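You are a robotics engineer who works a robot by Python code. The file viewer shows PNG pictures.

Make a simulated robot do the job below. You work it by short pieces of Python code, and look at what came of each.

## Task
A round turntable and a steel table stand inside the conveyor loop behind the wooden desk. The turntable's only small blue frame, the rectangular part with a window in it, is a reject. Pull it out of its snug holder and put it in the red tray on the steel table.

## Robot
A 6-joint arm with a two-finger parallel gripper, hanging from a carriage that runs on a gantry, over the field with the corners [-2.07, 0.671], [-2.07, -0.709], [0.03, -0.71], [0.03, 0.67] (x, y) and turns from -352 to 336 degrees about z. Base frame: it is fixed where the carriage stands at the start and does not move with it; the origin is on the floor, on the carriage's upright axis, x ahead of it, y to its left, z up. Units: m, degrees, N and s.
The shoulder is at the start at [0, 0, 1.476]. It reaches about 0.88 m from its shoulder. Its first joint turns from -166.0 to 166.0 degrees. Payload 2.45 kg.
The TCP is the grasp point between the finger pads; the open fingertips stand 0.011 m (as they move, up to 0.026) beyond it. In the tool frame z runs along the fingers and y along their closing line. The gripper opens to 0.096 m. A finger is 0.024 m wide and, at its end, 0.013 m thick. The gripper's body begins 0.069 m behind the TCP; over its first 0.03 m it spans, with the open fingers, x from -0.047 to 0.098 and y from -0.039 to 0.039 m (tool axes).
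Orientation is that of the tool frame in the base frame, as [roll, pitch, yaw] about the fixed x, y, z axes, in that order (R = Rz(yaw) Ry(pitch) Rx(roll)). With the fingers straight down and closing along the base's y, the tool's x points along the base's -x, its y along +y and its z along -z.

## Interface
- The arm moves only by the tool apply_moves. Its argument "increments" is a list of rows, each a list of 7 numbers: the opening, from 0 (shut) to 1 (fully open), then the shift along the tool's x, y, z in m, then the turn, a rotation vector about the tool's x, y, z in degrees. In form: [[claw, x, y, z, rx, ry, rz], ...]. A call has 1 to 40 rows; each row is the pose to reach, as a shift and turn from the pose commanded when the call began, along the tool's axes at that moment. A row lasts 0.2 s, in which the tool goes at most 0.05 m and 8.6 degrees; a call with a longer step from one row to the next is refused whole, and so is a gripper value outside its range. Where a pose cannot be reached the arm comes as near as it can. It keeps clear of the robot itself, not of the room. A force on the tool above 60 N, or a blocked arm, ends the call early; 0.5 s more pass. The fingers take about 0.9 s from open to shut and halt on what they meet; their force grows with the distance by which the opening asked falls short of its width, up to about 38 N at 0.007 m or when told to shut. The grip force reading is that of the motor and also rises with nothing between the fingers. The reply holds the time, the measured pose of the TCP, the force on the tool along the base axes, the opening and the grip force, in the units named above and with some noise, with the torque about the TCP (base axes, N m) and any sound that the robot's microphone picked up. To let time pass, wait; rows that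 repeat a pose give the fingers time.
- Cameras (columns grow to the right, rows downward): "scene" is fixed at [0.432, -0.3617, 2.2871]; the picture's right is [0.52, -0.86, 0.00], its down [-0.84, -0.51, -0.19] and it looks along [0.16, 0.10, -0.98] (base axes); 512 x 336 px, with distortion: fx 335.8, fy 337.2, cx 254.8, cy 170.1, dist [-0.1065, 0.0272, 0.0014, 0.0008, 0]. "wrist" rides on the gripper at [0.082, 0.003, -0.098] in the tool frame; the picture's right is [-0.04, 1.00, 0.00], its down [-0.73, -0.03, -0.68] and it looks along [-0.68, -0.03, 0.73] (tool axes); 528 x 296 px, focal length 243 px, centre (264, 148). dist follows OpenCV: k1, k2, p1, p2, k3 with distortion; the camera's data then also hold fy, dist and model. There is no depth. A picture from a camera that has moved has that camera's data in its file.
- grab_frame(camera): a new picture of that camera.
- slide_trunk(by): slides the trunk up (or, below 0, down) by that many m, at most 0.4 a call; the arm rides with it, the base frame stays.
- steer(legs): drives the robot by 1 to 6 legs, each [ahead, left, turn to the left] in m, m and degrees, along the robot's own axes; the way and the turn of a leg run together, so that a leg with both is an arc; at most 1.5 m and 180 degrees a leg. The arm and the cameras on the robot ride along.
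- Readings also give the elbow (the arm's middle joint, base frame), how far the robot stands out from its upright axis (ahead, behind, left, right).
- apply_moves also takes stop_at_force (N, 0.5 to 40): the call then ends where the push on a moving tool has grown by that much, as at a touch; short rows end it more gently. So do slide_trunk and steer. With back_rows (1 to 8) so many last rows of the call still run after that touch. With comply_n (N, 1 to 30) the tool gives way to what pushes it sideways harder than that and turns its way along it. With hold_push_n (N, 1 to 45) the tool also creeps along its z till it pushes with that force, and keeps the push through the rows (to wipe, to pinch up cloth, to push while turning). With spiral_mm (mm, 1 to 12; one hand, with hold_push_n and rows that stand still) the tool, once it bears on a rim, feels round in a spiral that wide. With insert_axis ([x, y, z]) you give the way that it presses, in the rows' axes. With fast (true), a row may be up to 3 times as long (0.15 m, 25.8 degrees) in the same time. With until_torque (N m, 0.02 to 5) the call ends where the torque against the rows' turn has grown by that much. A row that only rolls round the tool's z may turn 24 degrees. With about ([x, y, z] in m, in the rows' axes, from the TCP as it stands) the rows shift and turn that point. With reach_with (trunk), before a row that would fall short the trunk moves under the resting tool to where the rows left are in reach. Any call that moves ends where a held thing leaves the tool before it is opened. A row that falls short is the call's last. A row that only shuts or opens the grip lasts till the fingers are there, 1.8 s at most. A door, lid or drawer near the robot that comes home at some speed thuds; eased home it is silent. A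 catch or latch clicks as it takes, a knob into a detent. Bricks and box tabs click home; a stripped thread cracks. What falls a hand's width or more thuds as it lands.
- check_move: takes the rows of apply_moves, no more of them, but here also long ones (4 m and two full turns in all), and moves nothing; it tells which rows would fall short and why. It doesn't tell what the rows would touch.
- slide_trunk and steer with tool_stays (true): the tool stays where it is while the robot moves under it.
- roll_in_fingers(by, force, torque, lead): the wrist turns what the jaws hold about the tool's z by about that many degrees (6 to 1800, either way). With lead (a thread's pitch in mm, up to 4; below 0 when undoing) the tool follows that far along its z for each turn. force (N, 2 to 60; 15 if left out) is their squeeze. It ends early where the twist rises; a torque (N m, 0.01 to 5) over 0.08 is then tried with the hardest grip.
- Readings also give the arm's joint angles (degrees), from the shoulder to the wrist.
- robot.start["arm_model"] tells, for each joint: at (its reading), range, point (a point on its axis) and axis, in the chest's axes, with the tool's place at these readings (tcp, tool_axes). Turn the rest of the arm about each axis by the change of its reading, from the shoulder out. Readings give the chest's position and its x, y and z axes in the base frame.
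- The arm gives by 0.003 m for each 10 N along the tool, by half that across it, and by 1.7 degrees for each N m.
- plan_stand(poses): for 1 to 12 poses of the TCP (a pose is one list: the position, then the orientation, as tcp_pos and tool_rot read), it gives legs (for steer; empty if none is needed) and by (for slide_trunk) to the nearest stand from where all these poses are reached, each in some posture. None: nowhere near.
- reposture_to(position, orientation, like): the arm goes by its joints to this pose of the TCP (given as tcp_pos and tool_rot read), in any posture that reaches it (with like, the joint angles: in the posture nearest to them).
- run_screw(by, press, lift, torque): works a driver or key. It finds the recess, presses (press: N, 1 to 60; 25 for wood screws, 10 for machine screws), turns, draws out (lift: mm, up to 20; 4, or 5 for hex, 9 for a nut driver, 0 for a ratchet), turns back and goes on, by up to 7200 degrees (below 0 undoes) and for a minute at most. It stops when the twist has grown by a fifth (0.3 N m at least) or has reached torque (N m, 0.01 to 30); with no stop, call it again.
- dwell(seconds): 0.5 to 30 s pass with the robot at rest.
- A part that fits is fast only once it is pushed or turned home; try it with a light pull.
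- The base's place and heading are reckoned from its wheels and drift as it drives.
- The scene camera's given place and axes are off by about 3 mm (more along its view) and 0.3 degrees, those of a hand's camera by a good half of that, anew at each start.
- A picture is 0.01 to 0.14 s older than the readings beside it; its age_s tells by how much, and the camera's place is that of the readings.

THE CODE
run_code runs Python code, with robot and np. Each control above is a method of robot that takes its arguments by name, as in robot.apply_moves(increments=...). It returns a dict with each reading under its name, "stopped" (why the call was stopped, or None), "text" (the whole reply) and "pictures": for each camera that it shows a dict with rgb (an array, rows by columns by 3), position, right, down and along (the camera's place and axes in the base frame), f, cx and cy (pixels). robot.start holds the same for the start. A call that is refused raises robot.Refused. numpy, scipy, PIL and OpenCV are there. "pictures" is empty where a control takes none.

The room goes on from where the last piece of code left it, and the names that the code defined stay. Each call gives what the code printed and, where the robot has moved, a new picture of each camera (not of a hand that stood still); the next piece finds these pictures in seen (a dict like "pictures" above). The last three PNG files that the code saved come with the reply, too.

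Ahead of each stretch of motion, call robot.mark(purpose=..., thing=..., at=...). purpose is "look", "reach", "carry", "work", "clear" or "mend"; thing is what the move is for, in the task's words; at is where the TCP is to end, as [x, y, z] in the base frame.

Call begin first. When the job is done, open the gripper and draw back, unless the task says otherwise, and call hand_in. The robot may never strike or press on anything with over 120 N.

Request:
begin()

```text
The code runs in /workdir/runs/start0.
time: 0.0
tcp_pos: [0.2767, -0.2242, 1.001]
tool_rot: [180.0, 0.0, -180.0]
wrist_force: [0.0, 0.0, -0.5]
wrist_torque: [0.05, 0.02, 0.01]
grip_width: 0.096
gripper_force: 0.0
joint angles: [39.0, 4.7, 0.0, 110.3, 0.0, -115.0, -39.0]
elbow: [0.0495, -0.0412, 1.1242]
trunk travel left (down, up): [-0.43, 0.172]
robot x, y, heading: [-0.0062, 0.0011, -0.1]
stands out: [0.33, 0.097, 0.101, 0.294]
chest position: [0.0002, -0.0008, 1.4756]
chest axes: [[1.0, 0.0, 0.0], [0.0, 1.0, 0.0], [0.0, 0.0, 1.0]]
at 0 s; pictures: scene, wrist
```

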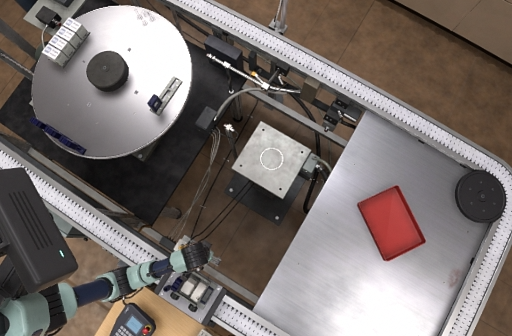

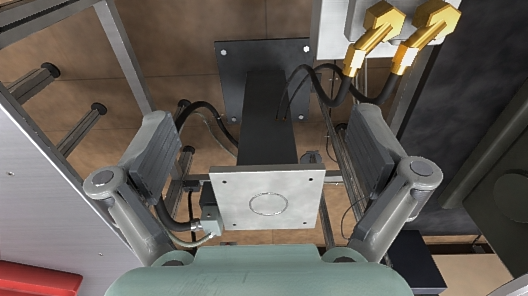

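```python
from PIL import Image
import cv2
s=robot.start
print(s.keys())
for k,v in s.items():
    if k!='pictures': print(k,v)
for c,p in s['pictures'].items():
    print(c,{k:v for k,v in p.items() if k!='rgb'})
im=s['pictures']['scene']['rgb']
Image.fromarray(im).resize((1536,1008),Image.LANCZOS).save('a.png')
Image.fromarray(im[60:130,130:200]).resize((980,980),Image.BICUBIC).save('b.png')
Image.fromarray(im[100:170,20:100]).resize((1120,980),Image.BICUBIC).save('c.png')
```

```text
dict_keys(['stopped', 'text', 'time', 'tcp_pos', 'tool_rot', 'wrist_force', 'wrist_torque', 'grip_width', 'gripper_force', 'joint angles', 'elbow', 'trunk travel left (down, up)', 'robot x, y, heading', 'stands out', 'chest position', 'chest axes', 'pictures', 'arm_model'])
stopped None
text time: 0.0
tcp_pos: [0.2767, -0.2242, 1.001]
tool_rot: [180.0, 0.0, -180.0]
wrist_force: [0.0, 0.0, -0.5]
wrist_torque: [0.05, 0.02, 0.01]
grip_width: 0.096
gripper_force: 0.0
joint angles: [39.0, 4.7, 0.0, 110.3, 0.0, -115.0, -39.0]
elbow: [0.0495, -0.0412, 1.1242]
trunk travel left (down, up): [-0.43, 0.172]
robot x, y, heading: [-0.0062, 0.0011, -0.1]
stands out: [0.33, 0.097, 0.101, 0.294]
chest position: [0.0002, -0.0008, 1.4756]
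chest axes: [[1.0, 0.0, 0.0], [0.0, 1.0, 0.0], [0.0, 0.0, 1.0]]
time 0.0
tcp_pos [0.2767, -0.2242, 1.001]
tool_rot [180.0, 0.0, -180.0]
wrist_force [0.0, 0.0, -0.5]
wrist_torque [0.05, 0.02, 0.01]
grip_width 0.096
gripper_force 0.0
joint angles [39.0, 4.7, 0.0, 110.3, 0.0, -115.0, -39.0]
elbow [0.0495, -0.0412, 1.1242]
trunk travel left (down, up) [-0.43, 0.172]
robot x, y, heading [-0.0062, 0.0011, -0.1]
stands out [0.33, 0.097, 0.101, 0.294]
chest position [0.0002, -0.0008, 1.4756]
chest axes [[1.0, 0.0, 0.0], [0.0, 1.0, 0.0], [0.0, 0.0, 1.0]]
arm_model {'at': [39.01, 4.71, 0.0, 110.31, 0.0, -115.02, -39.01], 'range': [[-164.0, 164.0], [-66.0, 124.0], [0.0, 0.0], [2.0, 147.0], [-164.0, 164.0], [-115.0, 55.0], [-172.0, 172.0]], 'point': [[0.0, 0.0, 0.1009], [0.0, 0.0, 0.0], [0.0068, -0.0055, -0.1058], [0.0508, -0.0412, -0.3498], [0.1313, -0.1064, -0.3417], [0.2769, -0.2243, -0.2542], [0.2769, -0.2243, -0.3242]], 'axis': [[0.0, 0.0, -1.0], [-0.6295, -0.777, 0.0], [0.0, 0.0, 0.0], [-0.6295, -0.777, 0.0], [0.7041, -0.5704, 0.423], [-0.6295, -0.777, 0.0001], [-0.0001, 0.0, -1.0]], 'slides': [False, False, False, False, False, False, False], 'tcp': [0.2769, -0.2243, -0.4758], 'tool_axes': [[-1.0, 0.0, 0.0001], [0.0, 1.0, 0.0], [-0.0001, 0.0, -1.0]]}
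scene {'position': array([ 0.432 , -0.3617,  2.2871]), 'right': array([ 0.5183, -0.8552,  0.    ]), 'down': array([-0.8393, -0.5087, -0.192 ]), 'along': array([ 0.1642,  0.0995, -0.9814]), 'f': 335.8, 'cx': 254.8, 'cy': 170.1, 'fy': 337.2, 'dist': array([-0.1065,  0.0272,  0.0014,  0.0008,  0.    ]), 'model': 'radial', 'age_s': 0.119}
wrist {'position': array([ 0.1944, -0.2206,  1.0985]), 'right': array([ 4.200e-02,  9.991e-01, -2.000e-04]), 'down': array([ 0.7341, -0.0308,  0.6783]), 'along': array([ 0.6778, -0.0287, -0.7347]), 'f': 243.4, 'cx': 264.0, 'cy': 148.0, 'age_s': 0.111}
at 0 s; pictures: a.png, b.png, c.png
```

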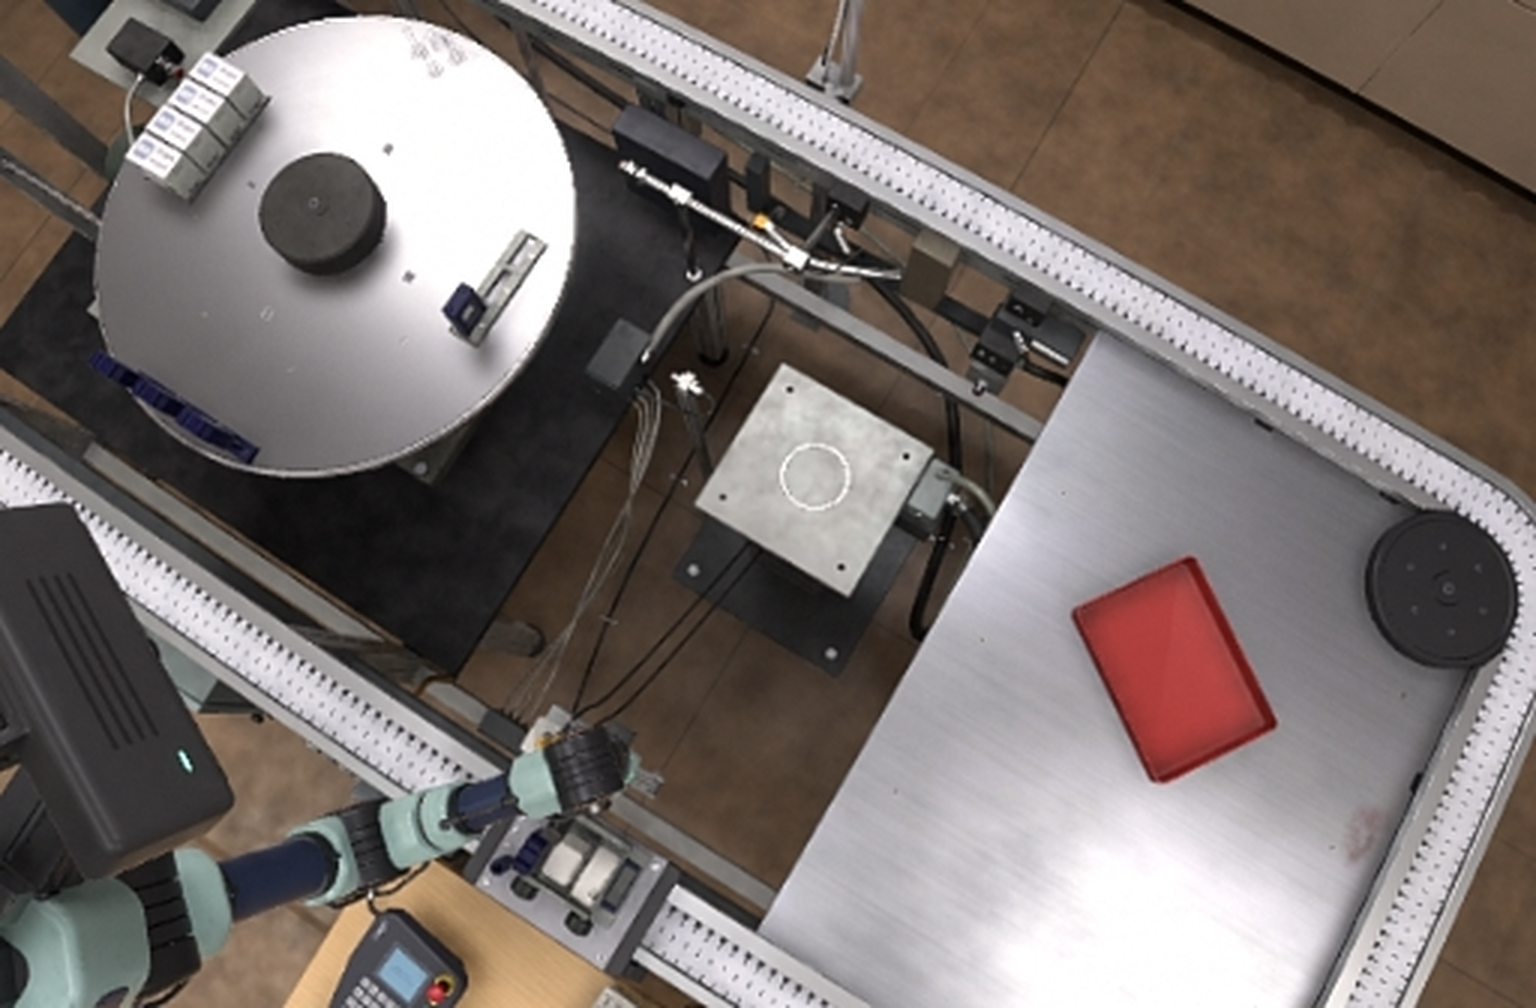

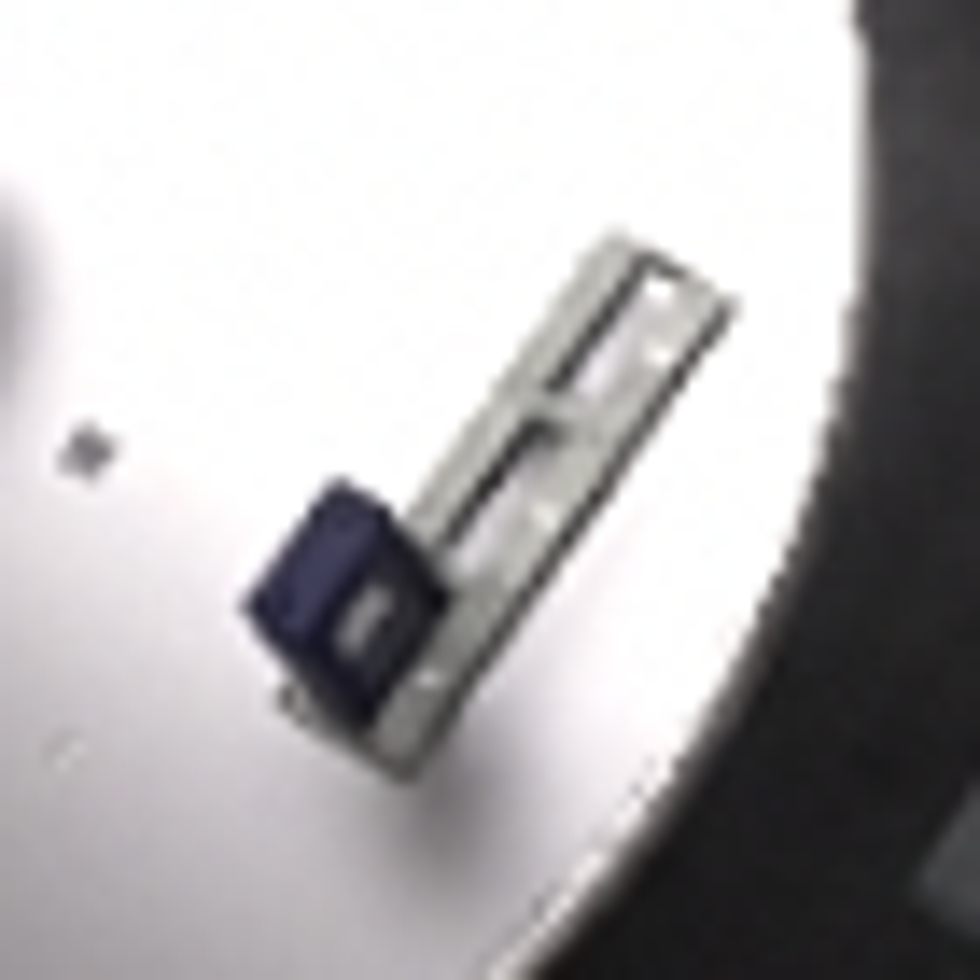

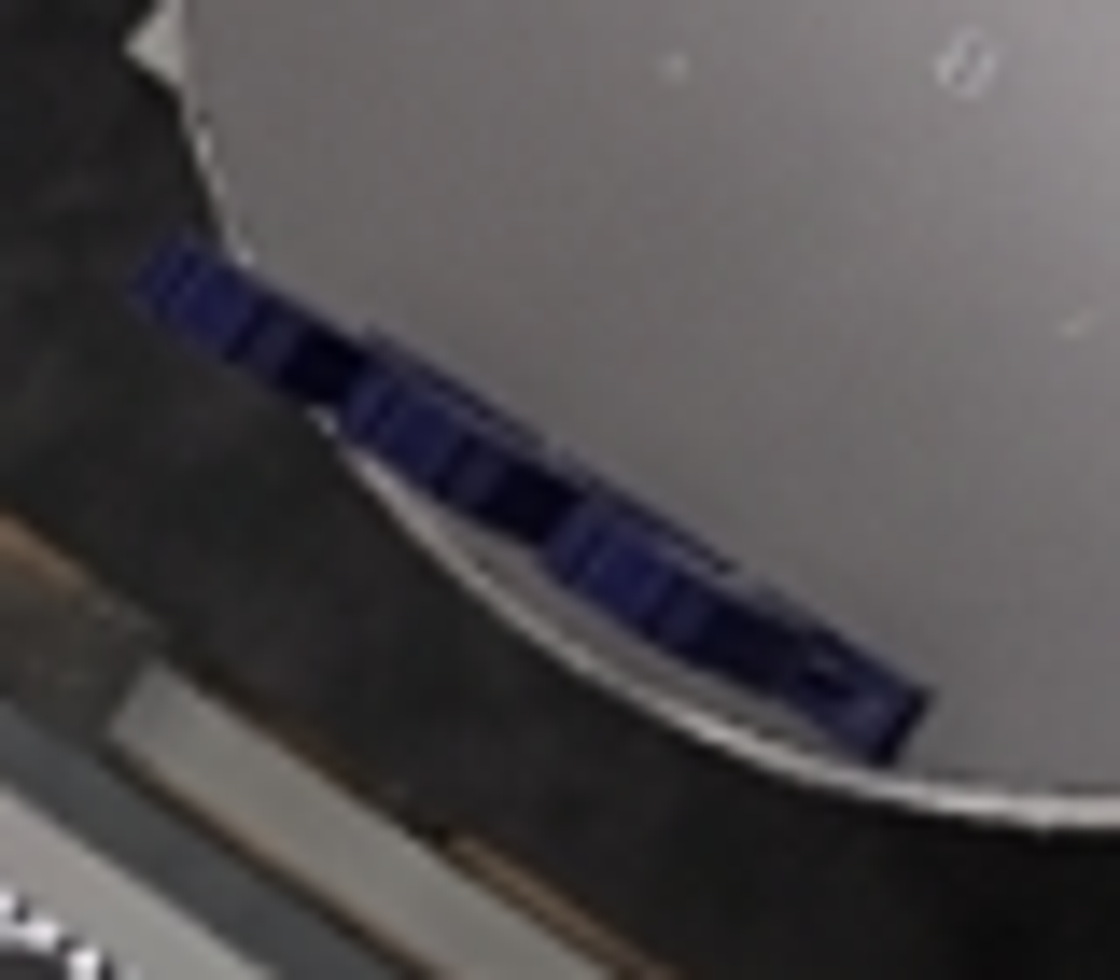

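```python
from scipy.spatial.transform import Rotation as Rot
def ray(p,u,v):
    if 'dist' in p:
        K=np.array([[p['f'],0,p['cx']],[0,p.get('fy',p['f']),p['cy']],[0,0,1]])
        x,y=cv2.undistortPoints(np.array([[[u,v]]],float),K,np.array(p['dist']))[0,0]
    else:
        x,y=(u-p['cx'])/p['f'],(v-p['cy'])/p['f']
    d=np.array(p['along'])+x*np.array(p['right'])+y*np.array(p['down'])
    return np.array(p['position']),d/np.linalg.norm(d)
def atz(p,u,v,z):
    o,d=ray(p,u,v); return o+d*(z-o[2])/d[2]
def proj(p,X):
    X=np.atleast_2d(X)-np.array(p['position'])
    c=np.stack([X@p['right'],X@p['down'],X@p['along']],1)
    K=np.array([[p['f'],0,p['cx']],[0,p.get('fy',p['f']),p['cy']],[0,0,1]])
    return cv2.projectPoints(c,np.zeros(3),np.zeros(3),K,np.array(p.get('dist',np.zeros(5)),float))[0][:,0]
def tri(*rs):
    A=np.zeros((3,3));b=np.zeros(3)
    for o,d in rs:
        M=np.eye(3)-np.outer(d,d);A+=M;b+=M@o
    X=np.linalg.solve(A,b)
    return X,[np.linalg.norm((np.eye(3)-np.outer(d,d))@(X-o)) for o,d in rs]
def avg(cam,n=6):
    ps=[robot.grab_frame(camera=cam)['pictures'][cam] for _ in range(n)]
    p=dict(ps[-1]); p['rgb']=np.mean([q['rgb'].astype(float) for q in ps],0).round().astype(np.uint8)
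    return p
def crop(p,x0,y0,x1,y1,k,name,gamma=1):
    im=(255*(p['rgb'][y0:y1,x0:x1]/255.)**gamma).astype(np.uint8)
    Image.fromarray(im).resize(((x1-x0)*k,(y1-y0)*k),Image.BICUBIC).save(name)
np.set_printoptions(precision=4,suppress=True)
S0=avg('scene');W0=avg('wrist')
crop(W0,0,0,528,296,3,'a.png')
crop(S0,340,170,440,270,10,'b.png')
for z in (0.7,0.75,0.8,0.85,0.9):
    print(z,atz(S0,152.5,99.5,z),atz(S0,391,223,z),atz(S0,112,82,z))
print(tri(ray(S0,271.3,158.5),ray(W0,268,203.5)))
```

```text
0.7 [0.7398 0.4357 0.7   ] [ 0.8153 -0.8871  0.7   ] [0.7107 0.6806 0.7   ]
0.75 [0.7301 0.4106 0.75  ] [ 0.8032 -0.8706  0.75  ] [0.7019 0.6478 0.75  ]
0.8 [0.7204 0.3855 0.8   ] [ 0.7911 -0.854   0.8   ] [0.6931 0.6149 0.8   ]
0.85 [0.7107 0.3603 0.85  ] [ 0.7791 -0.8375  0.85  ] [0.6843 0.5821 0.85  ]
0.9 [0.701  0.3352 0.9   ] [ 0.767  -0.8209  0.9   ] [0.6756 0.5493 0.9   ]
(array([ 0.7905, -0.2365,  0.6894]), [np.float64(0.002315243452850094), np.float64(0.0023152434528501548)])
at 0 s; pictures: a.png, b.png
```

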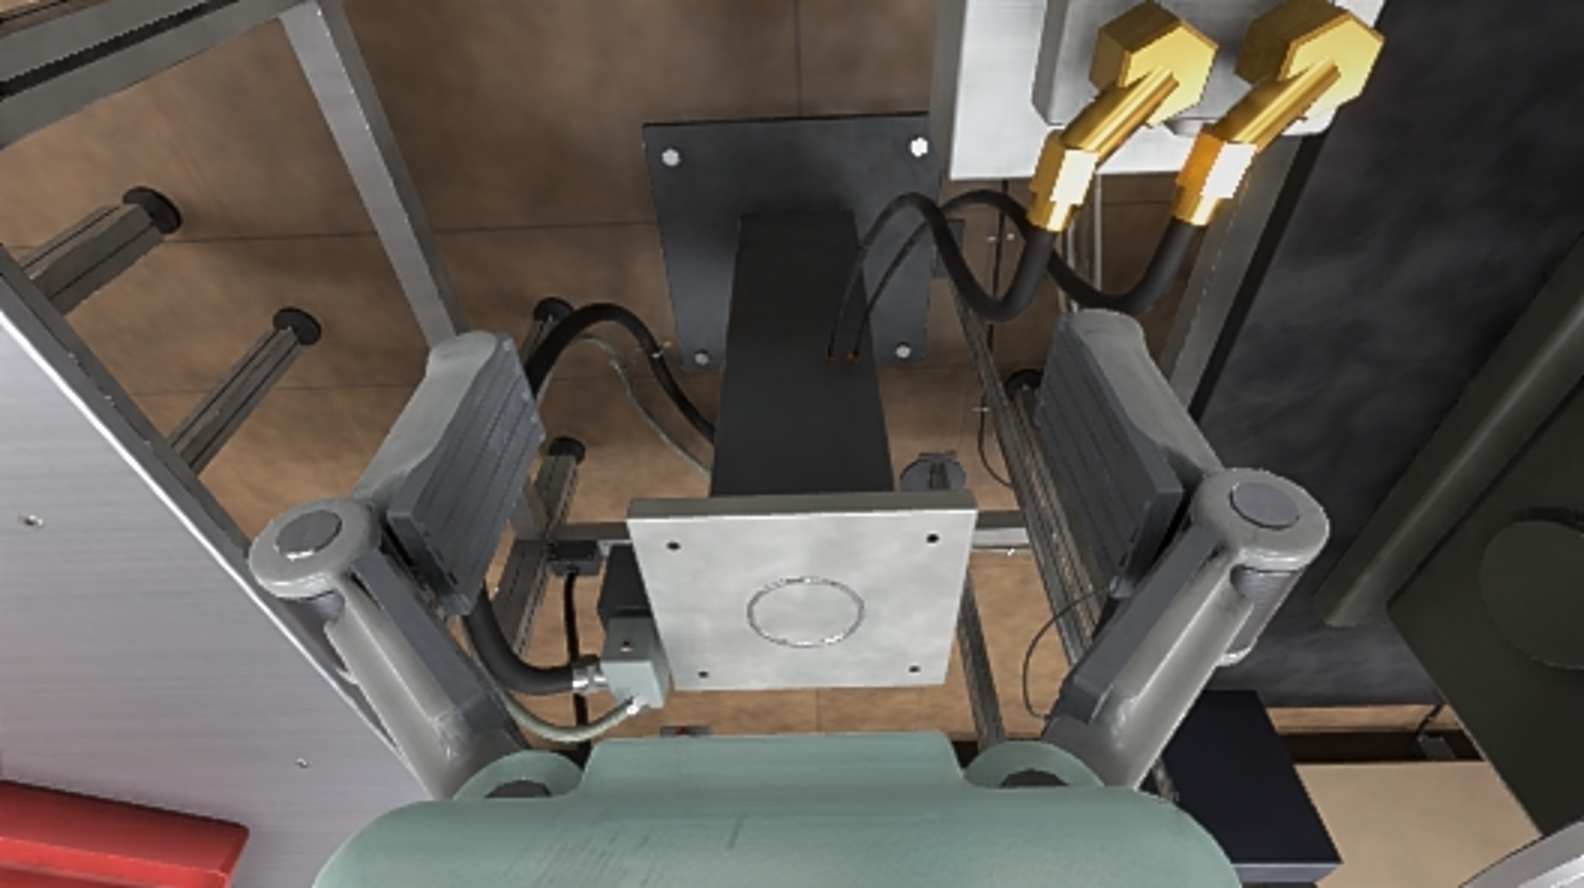

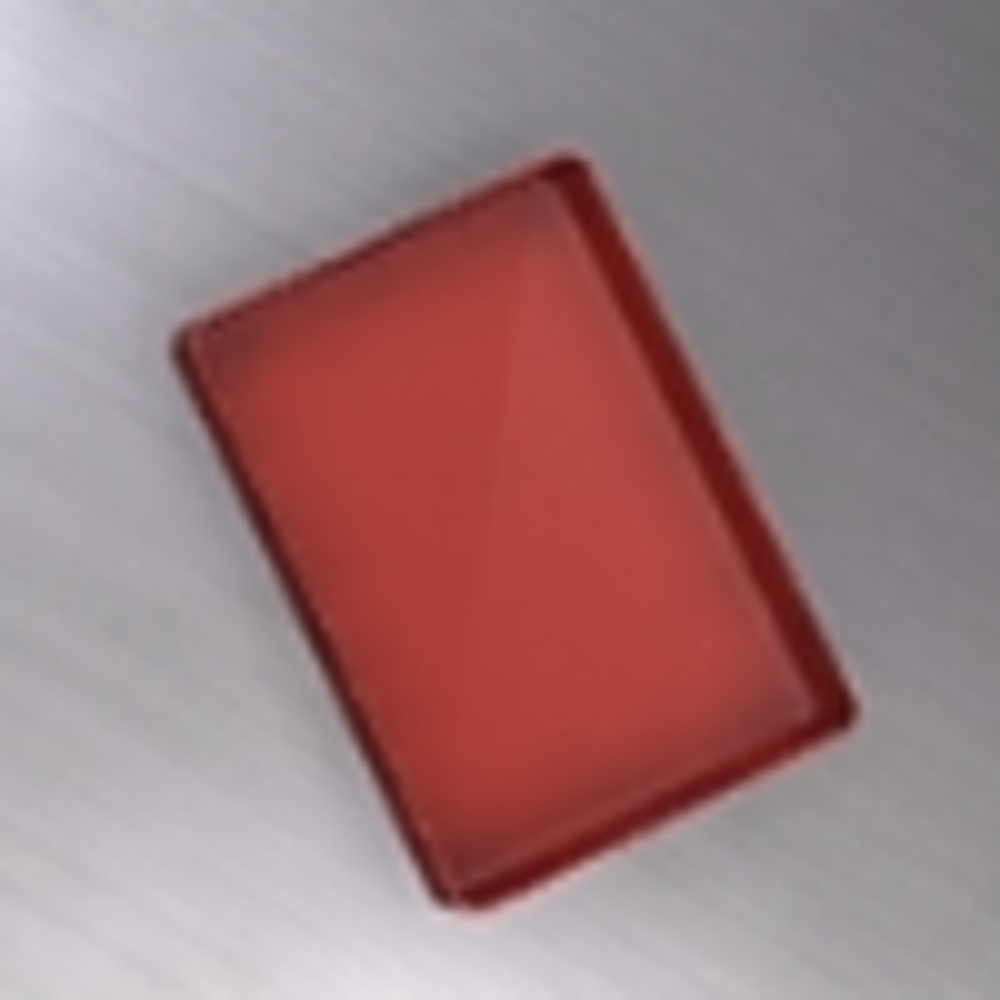

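```python
def px(u,v,k=3,x0=0,y0=0): return ((u+.5)/k-.5+x0,(v+.5)/k-.5+y0)
print(tri(ray(S0,*px(895,790)),ray(W0,*px(30,520))))
print(tri(ray(S0,*px(982,640)),ray(W0,*px(302,763))))
print(tri(ray(S0,*px(172,342,10,340,170)),ray(W0,*px(248,828))))
crop(W0,448,236,528,296,12,'a.png')
crop(S0,20,0,200,170,6,'b.png')
crop(S0,140,70,190,122,20,'c.png',0.7)
```

```text
(array([ 0.4278, -0.5706,  0.8812]), [np.float64(0.002245607180996183), np.float64(0.002245607180996083)])
(array([ 0.6683, -0.5709,  0.8835]), [np.float64(0.0009812758238864675), np.float64(0.0009812758238863593)])
(array([ 0.7661, -0.6599,  0.8884]), [np.float64(0.0009323117508654203), np.float64(0.0009323117508653118)])
at 0 s; pictures: a.png, b.png, c.png
```

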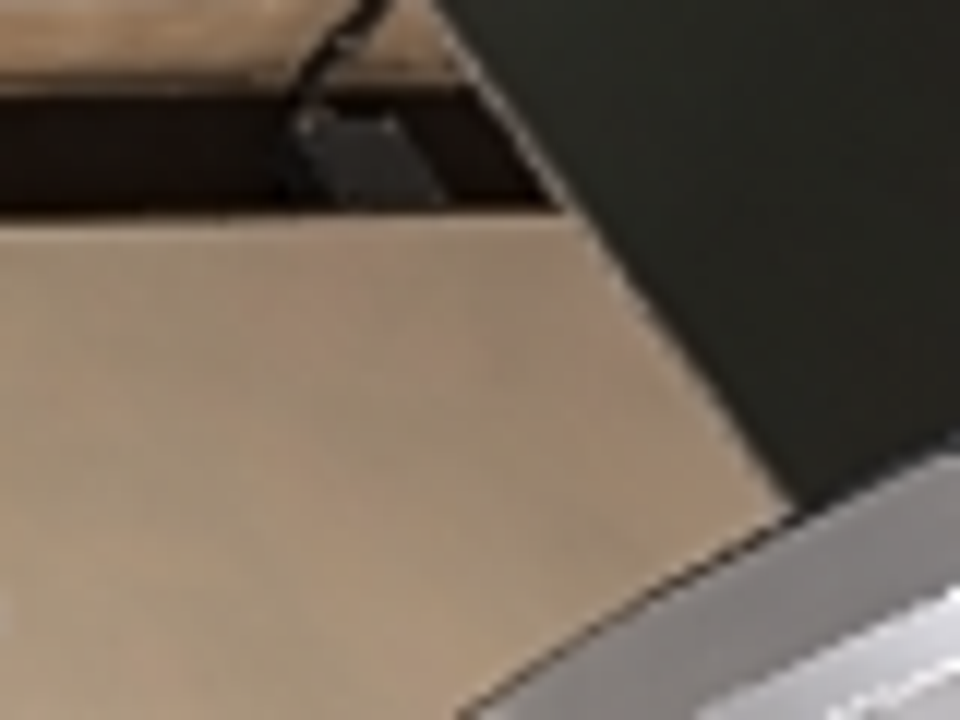

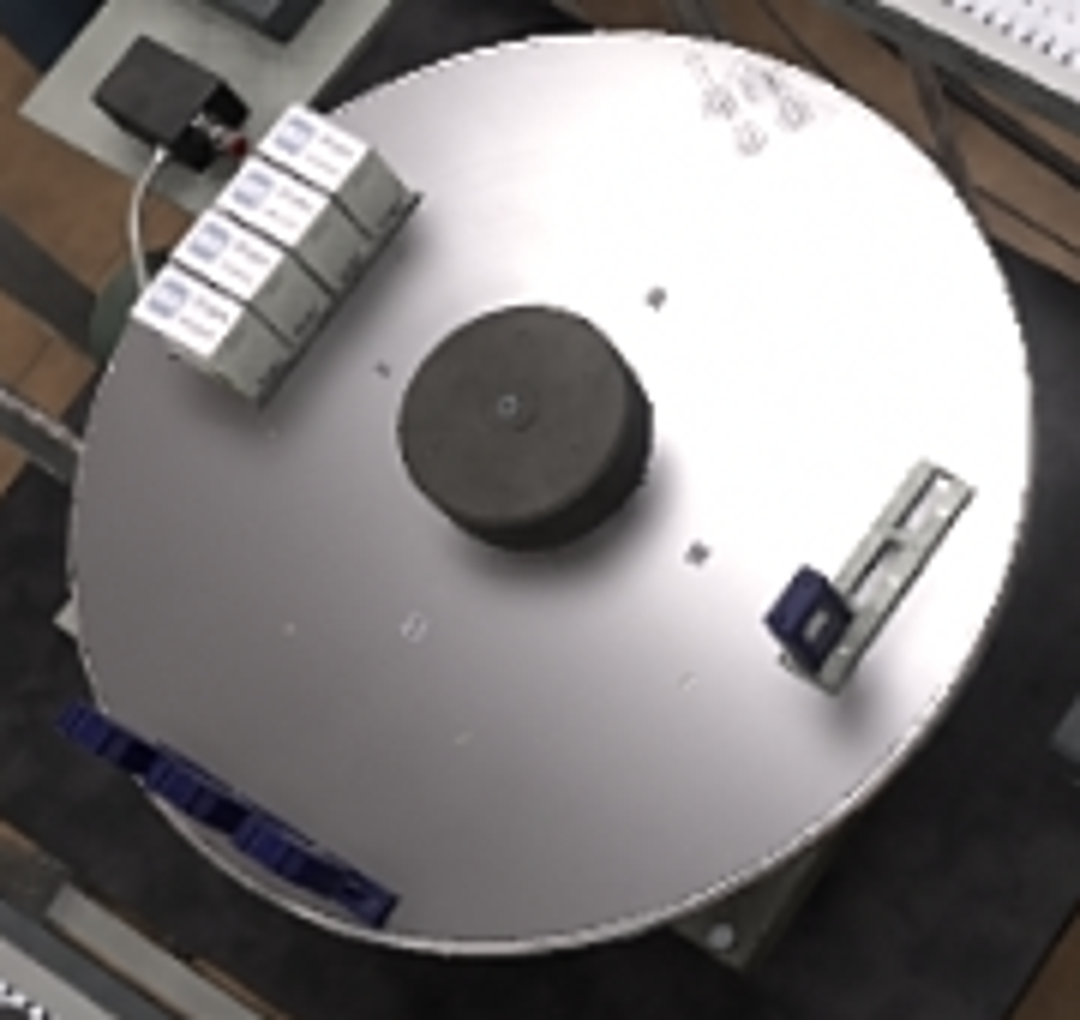

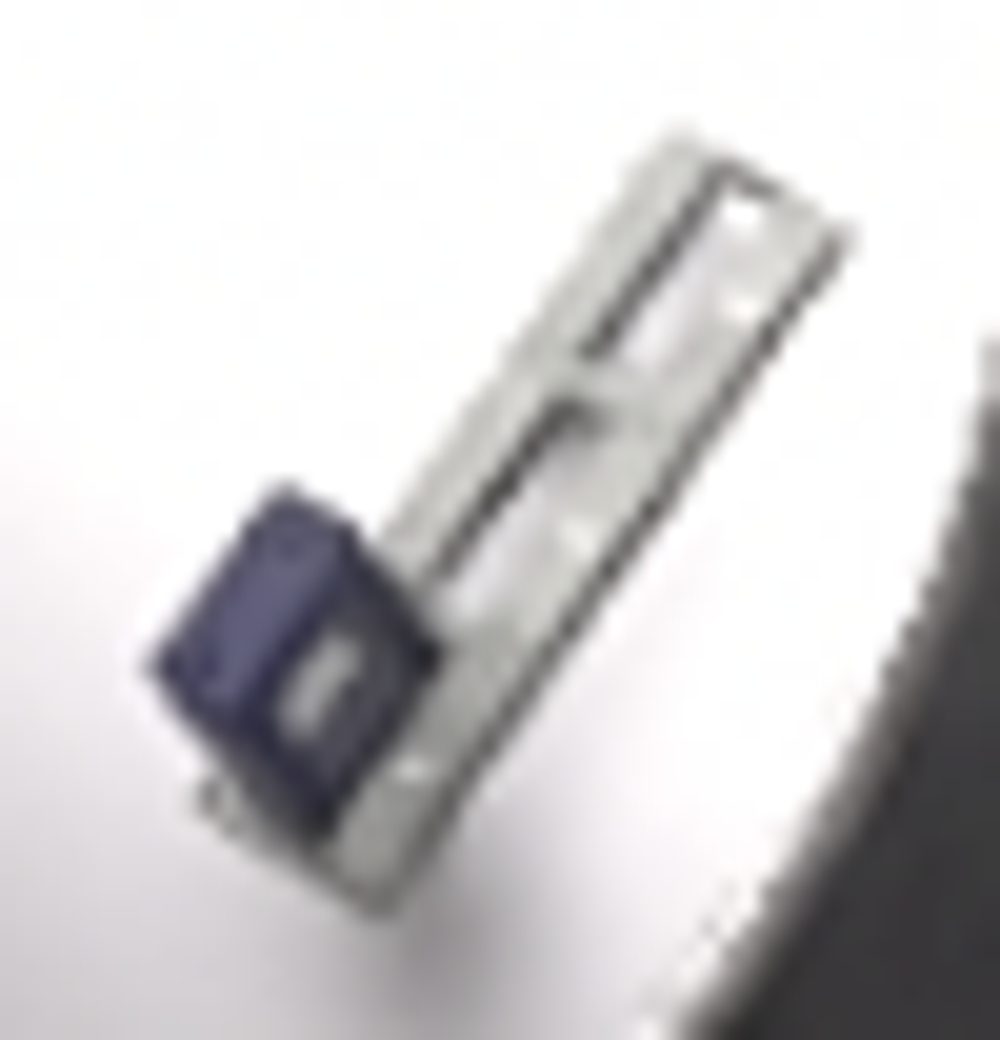

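```python
rim=[px(u,v,6,20,0) for u,v in [(620,32),(830,85),(960,205),(1030,420),(985,620),(880,765),(700,895),(480,945),(290,905),(100,715),(75,520),(420,68)]]
def circ(P):
    A=np.c_[2*P[:,:2],np.ones(len(P))];b=(P[:,:2]**2).sum(1)
    s=np.linalg.lstsq(A,b,rcond=None)[0];r=np.sqrt(s[2]+s[0]**2+s[1]**2)
    return s[:2],r,np.abs(np.linalg.norm(P[:,:2]-s[:2],axis=1)-r).max()
for z in np.arange(0.86,1.02,0.02):
    c,r,e=circ(np.array([atz(S0,*q,z) for q in rim]))
    w=[atz(W0,*px(u,v,12,448,236),z) for u,v in [(700,715),(955,590)]]
    print(round(z,2),c,round(r,4),round(e,4),[round(np.linalg.norm(x[:2]-c)-r,4) for x in w])
```

```text
0.86 [0.7003 0.6073] 0.3921 0.005 [np.float64(-0.0192), np.float64(-0.1016)]
0.88 [0.6966 0.5937] 0.3866 0.0049 [np.float64(-0.0544), np.float64(-0.1211)]
0.9 [0.6928 0.5801] 0.3811 0.0049 [np.float64(-0.0731), np.float64(-0.1205)]
0.92 [0.689  0.5666] 0.3756 0.0048 [np.float64(-0.0714), np.float64(-0.0987)]
0.94 [0.6853 0.553 ] 0.3701 0.0047 [np.float64(-0.0485), np.float64(-0.0591)]
0.96 [0.6815 0.5394] 0.3646 0.0047 [np.float64(-0.0076), np.float64(-0.0067)]
0.98 [0.6778 0.5258] 0.3591 0.0046 [np.float64(0.0468), np.float64(0.0542)]
1.0 [0.674  0.5122] 0.3536 0.0045 [np.float64(0.1103), np.float64(0.1206)]
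1.02 [0.6702 0.4987] 0.3481 0.0044 [np.float64(0.1799), np.float64(0.1906)]
at 0 s; pictures: none, as the robot has not moved
```

```python
c20=lambda u,v:px(u,v,20,140,70)
for n,q in dict(h1=(680,125),h2=(850,228),h3=(380,905),h4=(195,795)).items(): print(n,atz(S0,*c20(*q),0.975))
for n,q in dict(b1=(442,655),b2=(320,845)).items(): print(n,atz(S0,*c20(*q),0.975))
for z in (1.02,1.03,1.04,1.05):
    print(z,[atz(S0,*c20(*q),z)[:2] for q in [(285,482),(352,525),(220,715),(145,668)]])
for q in [(172,342),(575,145),(862,718),(455,918)]: print(atz(S0,*px(*q,10,340,170),0.91))
print(robot.plan_stand(poses=[[0.675,0.265,1.02,180,0,180],[0.675,0.265,1.15,180,0,180]]))
print(robot.plan_stand(poses=[[0.77,-0.82,0.95,180,0,180],[0.77,-0.82,1.1,180,0,180]]))
```

```text
h1 [0.8219 0.2818 0.975 ]
h2 [0.8206 0.2365 0.975 ]
h3 [0.6438 0.236  0.975 ]
h4 [0.6437 0.284  0.975 ]
b1 [0.6961 0.2565 0.975 ]
b2 [0.6482 0.2546 0.975 ]
1.02 [array([0.7015, 0.2853]), array([0.7008, 0.2677]), array([0.6531, 0.2674]), array([0.6535, 0.2868])]
1.03 [array([0.6994, 0.2802]), array([0.6987, 0.2628]), array([0.6514, 0.2625]), array([0.6518, 0.2817])]
1.04 [array([0.6972, 0.2751]), array([0.6966, 0.2578]), array([0.6496, 0.2575]), array([0.6501, 0.2766])]
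1.05 [array([0.6951, 0.27  ]), array([0.6944, 0.2528]), array([0.6479, 0.2526]), array([0.6483, 0.2715])]
[ 0.7604 -0.6561  0.91  ]
[ 0.9228 -0.7663  0.91  ]
[ 0.7734 -0.9805  0.91  ]
[ 0.6153 -0.8677  0.91  ]
{'stopped': None, 'text': 'legs: None\nby: None', 'legs': None, 'by': None, 'pictures': {}}
{'stopped': None, 'text': 'legs: None\nby: None', 'legs': None, 'by': None, 'pictures': {}}
at 0 s; pictures: scene, wrist
```

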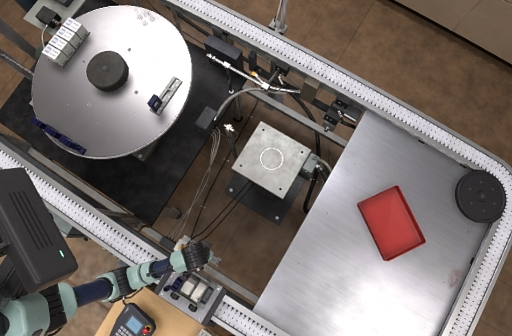

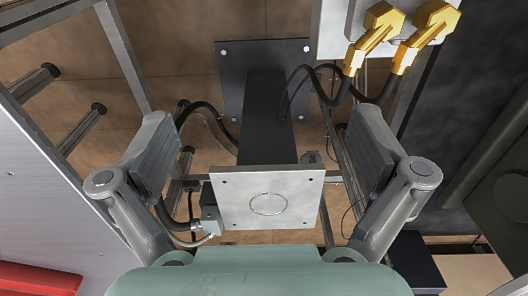

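```python
AM=robot.start['arm_model']
def fk(q,chest=np.zeros(3)):
    R=np.eye(3);t=np.zeros(3);pts=[]
    for i in range(7):
        a=np.array(AM['axis'][i]);p=np.array(AM['point'][i])
        pts.append(R@p+t+chest)
        if np.linalg.norm(a)<.5: continue
        Ri=Rot.from_rotvec(a/np.linalg.norm(a)*np.radians(q[i]-AM['at'][i])).as_matrix()
        t=R@(p-Ri@p)+t;R=R@Ri
    return R@np.array(AM['tcp'])+t+chest,R@np.array(AM['tool_axes']).T,pts
from scipy.optimize import least_squares
idx=[0,1,3,4,5,6]
def ik(P,R,chest,q0=None):
    q0=np.array(AM['at'] if q0 is None else q0,float)
    lo=np.array(AM['range'])[idx,0];hi=np.array(AM['range'])[idx,1]
    def f(x):
        q=np.zeros(7);q[idx]=x;p,r,_=fk(q,np.array(chest))
        return np.r_[p-P,0.2*Rot.from_matrix(r@R.T).as_rotvec()]
    s=least_squares(f,np.clip(q0[idx],lo+.01,hi-.01),bounds=(lo,hi),xtol=1e-12,ftol=1e-12,gtol=1e-12)
    q=np.zeros(7);q[idx]=s.x
    return q,np.linalg.norm(s.fun),fk(q,np.array(chest))[2][3]
R0=np.diag([-1.,1,-1])
def Rt(tilt,yaw=0): return Rot.from_euler('z',yaw,degrees=True).as_matrix()@Rot.from_euler('y',-tilt,degrees=True).as_matrix()@R0
eul=lambda R:Rot.from_matrix(R).as_euler('xyz',degrees=True)
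print(Rt(30))
for t in (25,30,35):
    print(t,eul(Rt(t)))
    for P,ch in [([0.54,0,1.14],[0,0,1.476]),([0.673,0.265,1.02],[0.025,0.265,1.476]),([0.673,0.265,1.12],[0.025,0.265,1.476]),([0.75,-0.81,0.94],[0.025,-0.70,1.32])]:
        print('  ',P,*ik(np.array(P),Rt(t),ch))
    print(robot.plan_stand(poses=[[0.673,0.265,1.02,*eul(Rt(t))],[0.673,0.265,1.12,*eul(Rt(t))]])['text'])
    print(robot.plan_stand(poses=[[0.75,-0.81,0.94,*eul(Rt(t))],[0.75,-0.81,1.0,*eul(Rt(t))]])['text'])
for n,q in dict(box=(617,355),poletop=(685,380),bar1=(622,168),bar2=(797,258),arc=(740,270),post2=(694,273)).items():
    print(n)
    for z in (0.05,0.5,0.8,1.0,1.2,1.4):
        X=atz(S0,*px(*q),z);print('   ',X,proj(W0,X)[0]*3)
print(atz(W0,*px(932,470),0),atz(W0,*px(950,250),0.04))
```

```text
[[-0.866  0.     0.5  ]
 [ 0.     1.     0.   ]
 [-0.5    0.    -0.866]]
25 [180.  25. 180.]
   [0.54, 0, 1.14] [   0.0008   26.2268    0.      103.4849    0.0054 -104.7072    0.002 ] 4.90096942631108e-15 [ 0.1891 -0.      1.1746]
   [0.673, 0.265, 1.02] [  0.      38.3164   0.      58.5064   0.0036 -71.8184   0.0031] 1.4025570926680772e-16 [0.2731 0.265  1.2209]
   [0.673, 0.265, 1.12] [  0.      41.2258   0.      72.1165   0.0044 -88.3378   0.0027] 2.862656010808898e-16 [0.2857 0.265  1.2338]
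   [0.75, -0.81, 0.94] [  9.873   68.3982   0.      12.7105   4.9781 -56.0642 -11.7081] 0.002529649857295203 [ 0.3625 -0.7588  1.2236]
legs: [[0.0297, 0.225, 0.0]]
by: -0.2
legs: None
by: None
30 [180.  30. 180.]
   [0.54, 0, 1.14] [  0.001   23.1252   0.     106.7792   0.0056 -99.9      0.002 ] 2.550124117639382e-15 [ 0.1726 -0.      1.1648]
   [0.673, 0.265, 1.02] [  0.0001  34.5964   0.      63.467    0.0038 -68.059    0.0031] 2.357310758441583e-16 [0.256  0.265  1.2053]
   [0.673, 0.265, 1.12] [  0.0001  37.7502   0.      76.8513   0.0045 -84.5971   0.0028] 4.905801981933049e-16 [0.2706 0.265  1.2184]
   [0.75, -0.81, 0.94] [ 10.1532  57.9101   0.      33.1217   5.7568 -61.5389 -11.5608] 1.6482629149540882e-16 [ 0.3393 -0.7563  1.1628]
legs: [[0.0297, 0.225, 0.0]]
by: -0.2
legs: [[0.0296, -0.7064, 0.0]]
by: -0.3
35 [180.  35. 180.]
   [0.54, 0, 1.14] [  0.0012  19.9981   0.     109.5857   0.0058 -94.5793   0.0021] 2.1273083109863666e-15 [ 0.1553 -0.      1.1558]
   [0.673, 0.265, 1.02] [  0.0002  31.2419   0.      67.3201   0.0039 -63.5576   0.0032] 1.7009931189714896e-16 [0.2398 0.265  1.1923]
   [0.673, 0.265, 1.12] [  0.0002  34.4527   0.      80.8002   0.0047 -80.2484   0.0029] 1.7082549055066914e-16 [0.2553 0.265  1.2047]
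   [0.75, -0.81, 0.94] [ 10.4241  52.1319   0.      42.8301   6.8456 -60.58   -11.9386] 3.3431537863841905e-16 [ 0.3218 -0.7547  1.1315]
legs: [[0.0297, 0.15, 0.0]]
by: -0.2
legs: [[0.0296, -0.7064, 0.0]]
by: -0.3
box
    [0.9442 0.356  0.05  ] [1143.6732  340.6946]
    [0.8412 0.2116 0.5   ] [1179.2757  490.8212]
    [0.7725 0.1154 0.8   ] [1229.0748  700.8115]
    [0.7267 0.0512 1.    ] [1296.6436  985.7323]
    [ 0.6809 -0.0129  1.2   ] [1459.7233 1673.3985]
    [ 0.6351 -0.0771  1.4   ] [2408.9331 5675.9769]
poletop
    [0.9746 0.1861 0.05  ] [1041.1765  358.3914]
    [0.8655 0.0759 0.5   ] [1059.4818  507.9089]
    [0.7927 0.0025 0.8   ] [1084.8876  715.4234]
    [ 0.7442 -0.0465  1.    ] [1118.9934  993.9992]
    [ 0.6957 -0.0955  1.2   ] [1199.6183 1652.5437]
    [ 0.6472 -0.1445  1.4   ] [1626.0438 5135.5859]
bar1
    [1.3577 0.613  0.05  ] [1211.5371  499.7124]
    [1.1715 0.4169 0.5   ] [1248.898   640.5402]
    [1.0474 0.2862 0.8   ] [1297.7295  824.6055]
    [0.9646 0.1991 1.    ] [1358.3086 1052.9522]
    [0.8818 0.1119 1.2   ] [1482.5189 1521.1502]
    [0.7991 0.0248 1.4   ] [1881.5099 3025.1059]
bar2
    [1.3728 0.12   0.05  ] [974.6407 511.1521]
    [1.1836 0.0231 0.5   ] [980.7518 650.9684]
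    [ 1.0574 -0.0415  0.8   ] [988.7015 832.8486]
    [ 0.9733 -0.0845  1.    ] [ 998.5047 1057.1359]
    [ 0.8892 -0.1276  1.2   ] [1018.4034 1512.4002]
    [ 0.8051 -0.1707  1.4   ] [1080.5467 2934.1777]
arc
    [1.2756 0.2207 0.05  ] [1030.3342  477.7472]
    [1.1059 0.1035 0.5   ] [1044.3345  620.3577]
    [0.9927 0.0254 0.8   ] [1062.8002  808.4532]
    [ 0.9173 -0.0266  1.    ] [1085.9752 1044.5186]
    [ 0.8419 -0.0787  1.2   ] [1134.4405 1538.1965]
    [ 0.7665 -0.1308  1.4   ] [1299.3087 3217.5781]
post2
    [1.2122 0.3109 0.05  ] [1082.0318  453.9234]
    [1.0553 0.1756 0.5   ] [1103.8129  598.302 ]
    [0.9507 0.0854 0.8   ] [1132.829   790.6379]
    [0.8809 0.0253 1.    ] [1169.7165 1035.1502]
    [ 0.8112 -0.0349  1.2   ] [1248.603  1558.0561]
    [ 0.7414 -0.095   1.4   ] [1536.0198 3463.2252]
[1.292  0.0271 0.    ] [0.7616 0.004  0.04  ]
at 0 s; pictures: scene, wrist
```

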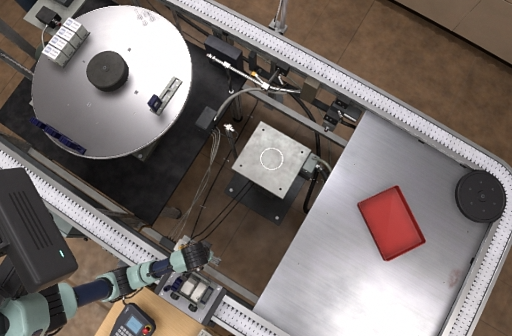

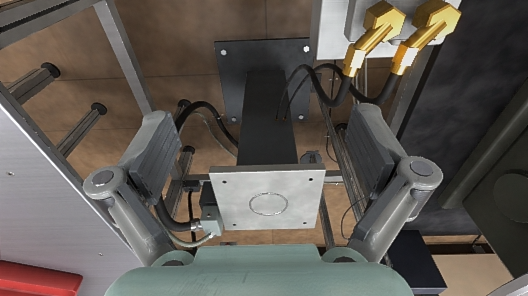

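```python
last=robot.start
def pose(r): return np.array(r['tcp_pos']),Rot.from_euler('xyz',r['tool_rot'],degrees=True).as_matrix()
from math import comb
def bez(C,s):
    n=len(C)-1; return sum(comb(n,i)*s**i*(1-s)**(n-i)*np.array(C[i],float) for i in range(n+1))
def path(P0,Ra,ctrl,Rb,g0,g1,n,rf=lambda s:s):
    C=[P0]+list(ctrl); ss=np.linspace(0,1,400); B=np.array([bez(C,s) for s in ss])
    L=np.r_[0,np.cumsum(np.linalg.norm(np.diff(B,axis=0),axis=1))]; L/=L[-1]
    v=np.minimum(1,np.minimum(np.arange(1,n+1),np.arange(n,0,-1))/3.); u=np.cumsum(v)/v.sum()
    rv=Rot.from_matrix(Ra.T@Rb).as_rotvec(); rows=[];ps=[]
    for a in u:
        P=bez(C,np.interp(a,L,ss)); w=rv*rf(a)
        rows.append([float(g0+(g1-g0)*a),*map(float,Ra.T@(P-P0)),*map(float,np.degrees(w))]); ps.append((P,Ra@Rot.from_rotvec(w).as_matrix()))
    return rows,ps
# brass fittings near the hand
print(tri(ray(S0,*px(543,742)),ray(W0,*px(1310,55))))
P,R=pose(last)
rows,ps=path(P,R,[[0.34,-0.21,1.075],[0.50,0,1.14]],Rt(30),1,0.6,11,rf=lambda s:1-(1-s)**1.5)
for p,r in ps: print(p,*ik(p,r,[0,0,1.476]))
print(robot.check_move(increments=rows)['text'])
crop(S0,160,225,240,320,10,'a.png',0.8)
crop(S0,180,25,320,165,7,'b.png',0.7)
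```

```text
(array([ 0.2397, -0.1327,  0.9531]), [np.float64(0.005330843267771528), np.float64(0.0053308432677714335)])
[ 0.2853 -0.2216  1.0105] [  38.4687    4.9245    0.      111.8296    1.1434 -115.      -37.9656] 0.001971556665162383 [ 0.0522 -0.0415  1.1264]
[ 0.3029 -0.2126  1.0276] [  36.8119    5.4732    0.      114.2425    3.2437 -115.      -35.3006] 0.003379216468114288 [ 0.0561 -0.042   1.1271]
[ 0.3293 -0.1933  1.0491] [  33.4123    6.3927    0.      117.1693    5.7506 -115.      -30.567 ] 0.002391516400202171 [ 0.0631 -0.0417  1.1283]
[ 0.3552 -0.1699  1.067 ] [  29.2973    7.4006    0.      119.3384    7.3114 -114.5819  -25.5438] 3.875563192552199e-11 [ 0.0713 -0.04    1.1297]
[ 0.3805 -0.1442  1.0825] [  24.702     8.0883    0.      120.9259    7.8715 -112.7603  -20.6151] 8.852083965845449e-14 [ 0.078  -0.0359  1.1307]
[ 0.4052 -0.117   1.0962] [  19.7818    9.0307    0.      121.707     7.4883 -110.6049  -15.8978] 1.7251461075067444e-13 [ 0.0862 -0.031   1.1321]
[ 0.4294 -0.0888  1.1086] [  14.694    10.3597    0.      121.6253    6.3015 -108.3553  -11.4557] 5.189675693834763e-14 [ 0.0963 -0.0253  1.1343]
[ 0.4533 -0.0597  1.1199] [   9.5999   12.1783    0.      120.627     4.5057 -106.2204   -7.318 ] 1.9935711843166065e-13 [ 0.1088 -0.0184  1.1377]
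[ 0.4768 -0.0301  1.1303] [   4.6553   14.5839    0.      118.6425    2.3254 -104.4018   -3.4977] 4.630489219811625e-13 [ 0.124  -0.0101  1.1426]
[ 0.4923 -0.0101  1.1368] [   1.512    16.5907    0.      116.7002    0.7777 -103.5077   -1.129 ] 1.8780582086861706e-16 [ 0.136  -0.0036  1.1472]
[0.5  0.   1.14] [   0.0014   17.7742    0.      115.4863    0.006  -103.256     0.0017] 2.282382855888765e-16 [ 0.1428 -0.      1.15  ]
every row is in reach
at 0 s; pictures: scene, wrist, a.png, b.png
```

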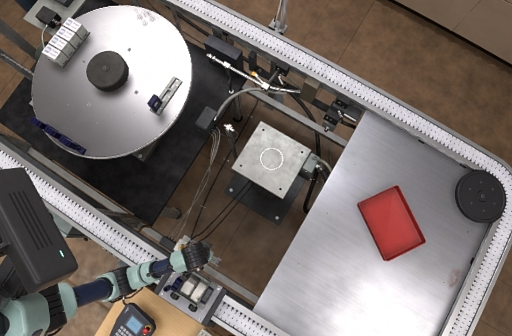

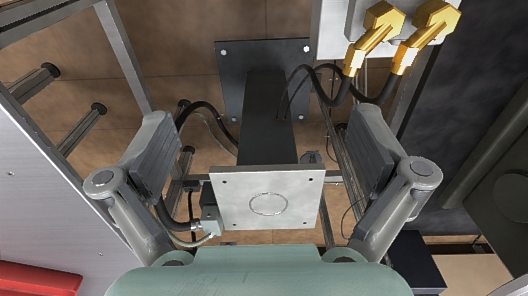

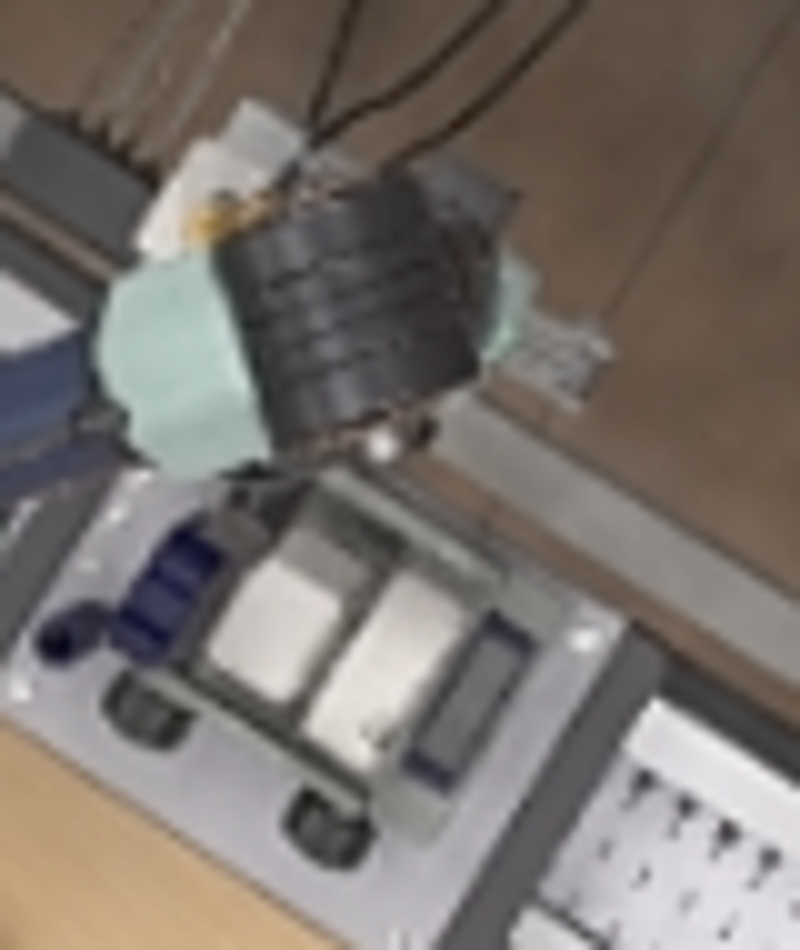

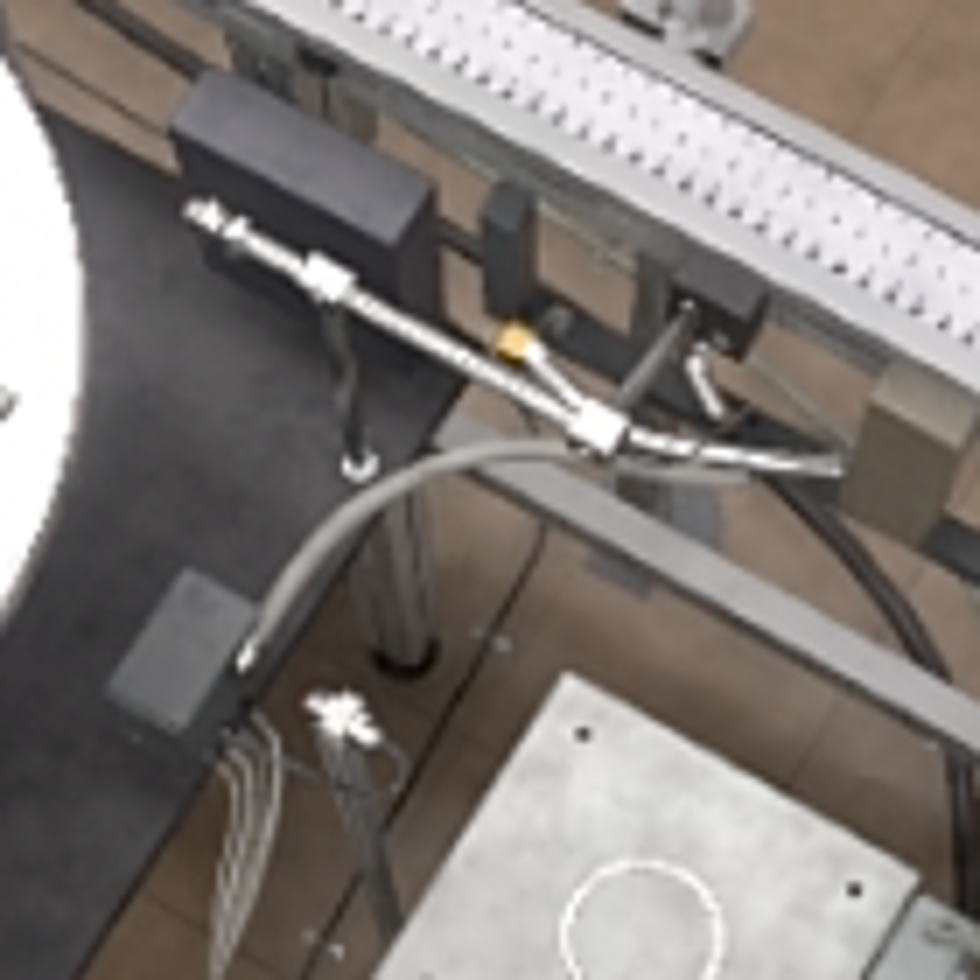

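```python
rows,ps=path(P,R,[[0.35,-0.21,1.07],[0.50,0,1.14]],Rt(30),1,0.6,11,rf=lambda s:1-(1-s)**1.6)
robot.mark(purpose="reach",thing="small blue frame",at=[0.50,0,1.14])
last=robot.apply_moves(increments=rows);print(last['text'])
W1=avg('wrist');S1=avg('scene')
Image.fromarray(W1['rgb']).resize((1584,888),Image.BICUBIC).save('a.png')
```

```text
time: 2.7
tcp_pos: [0.4997, 0.0013, 1.1383]
tool_rot: [-179.9, 29.8, 179.9]
wrist_force: [0.3, -0.6, 0.4]
wrist_torque: [0.01, 0.02, 0.01]
grip_width: 0.0589
gripper_force: 0.1
joint angles: [0.0, 17.7, 0.0, 115.5, -0.1, -103.4, 0.1]
elbow: [0.1449, 0.0014, 1.1496]
joints allow a turn about the tool's z of: [170.0, -170.0]
trunk travel left (down, up): [-0.43, 0.172]
robot x, y, heading: [-0.0062, 0.0011, -0.1]
stands out: [0.521, 0.094, 0.101, 0.132]
chest position: [0.0002, -0.0008, 1.4756]
chest axes: [[1.0, 0.0, 0.0], [0.0, 1.0, 0.0], [0.0, 0.0, 1.0]]
at 3 s; pictures: scene, wrist, a.png
```

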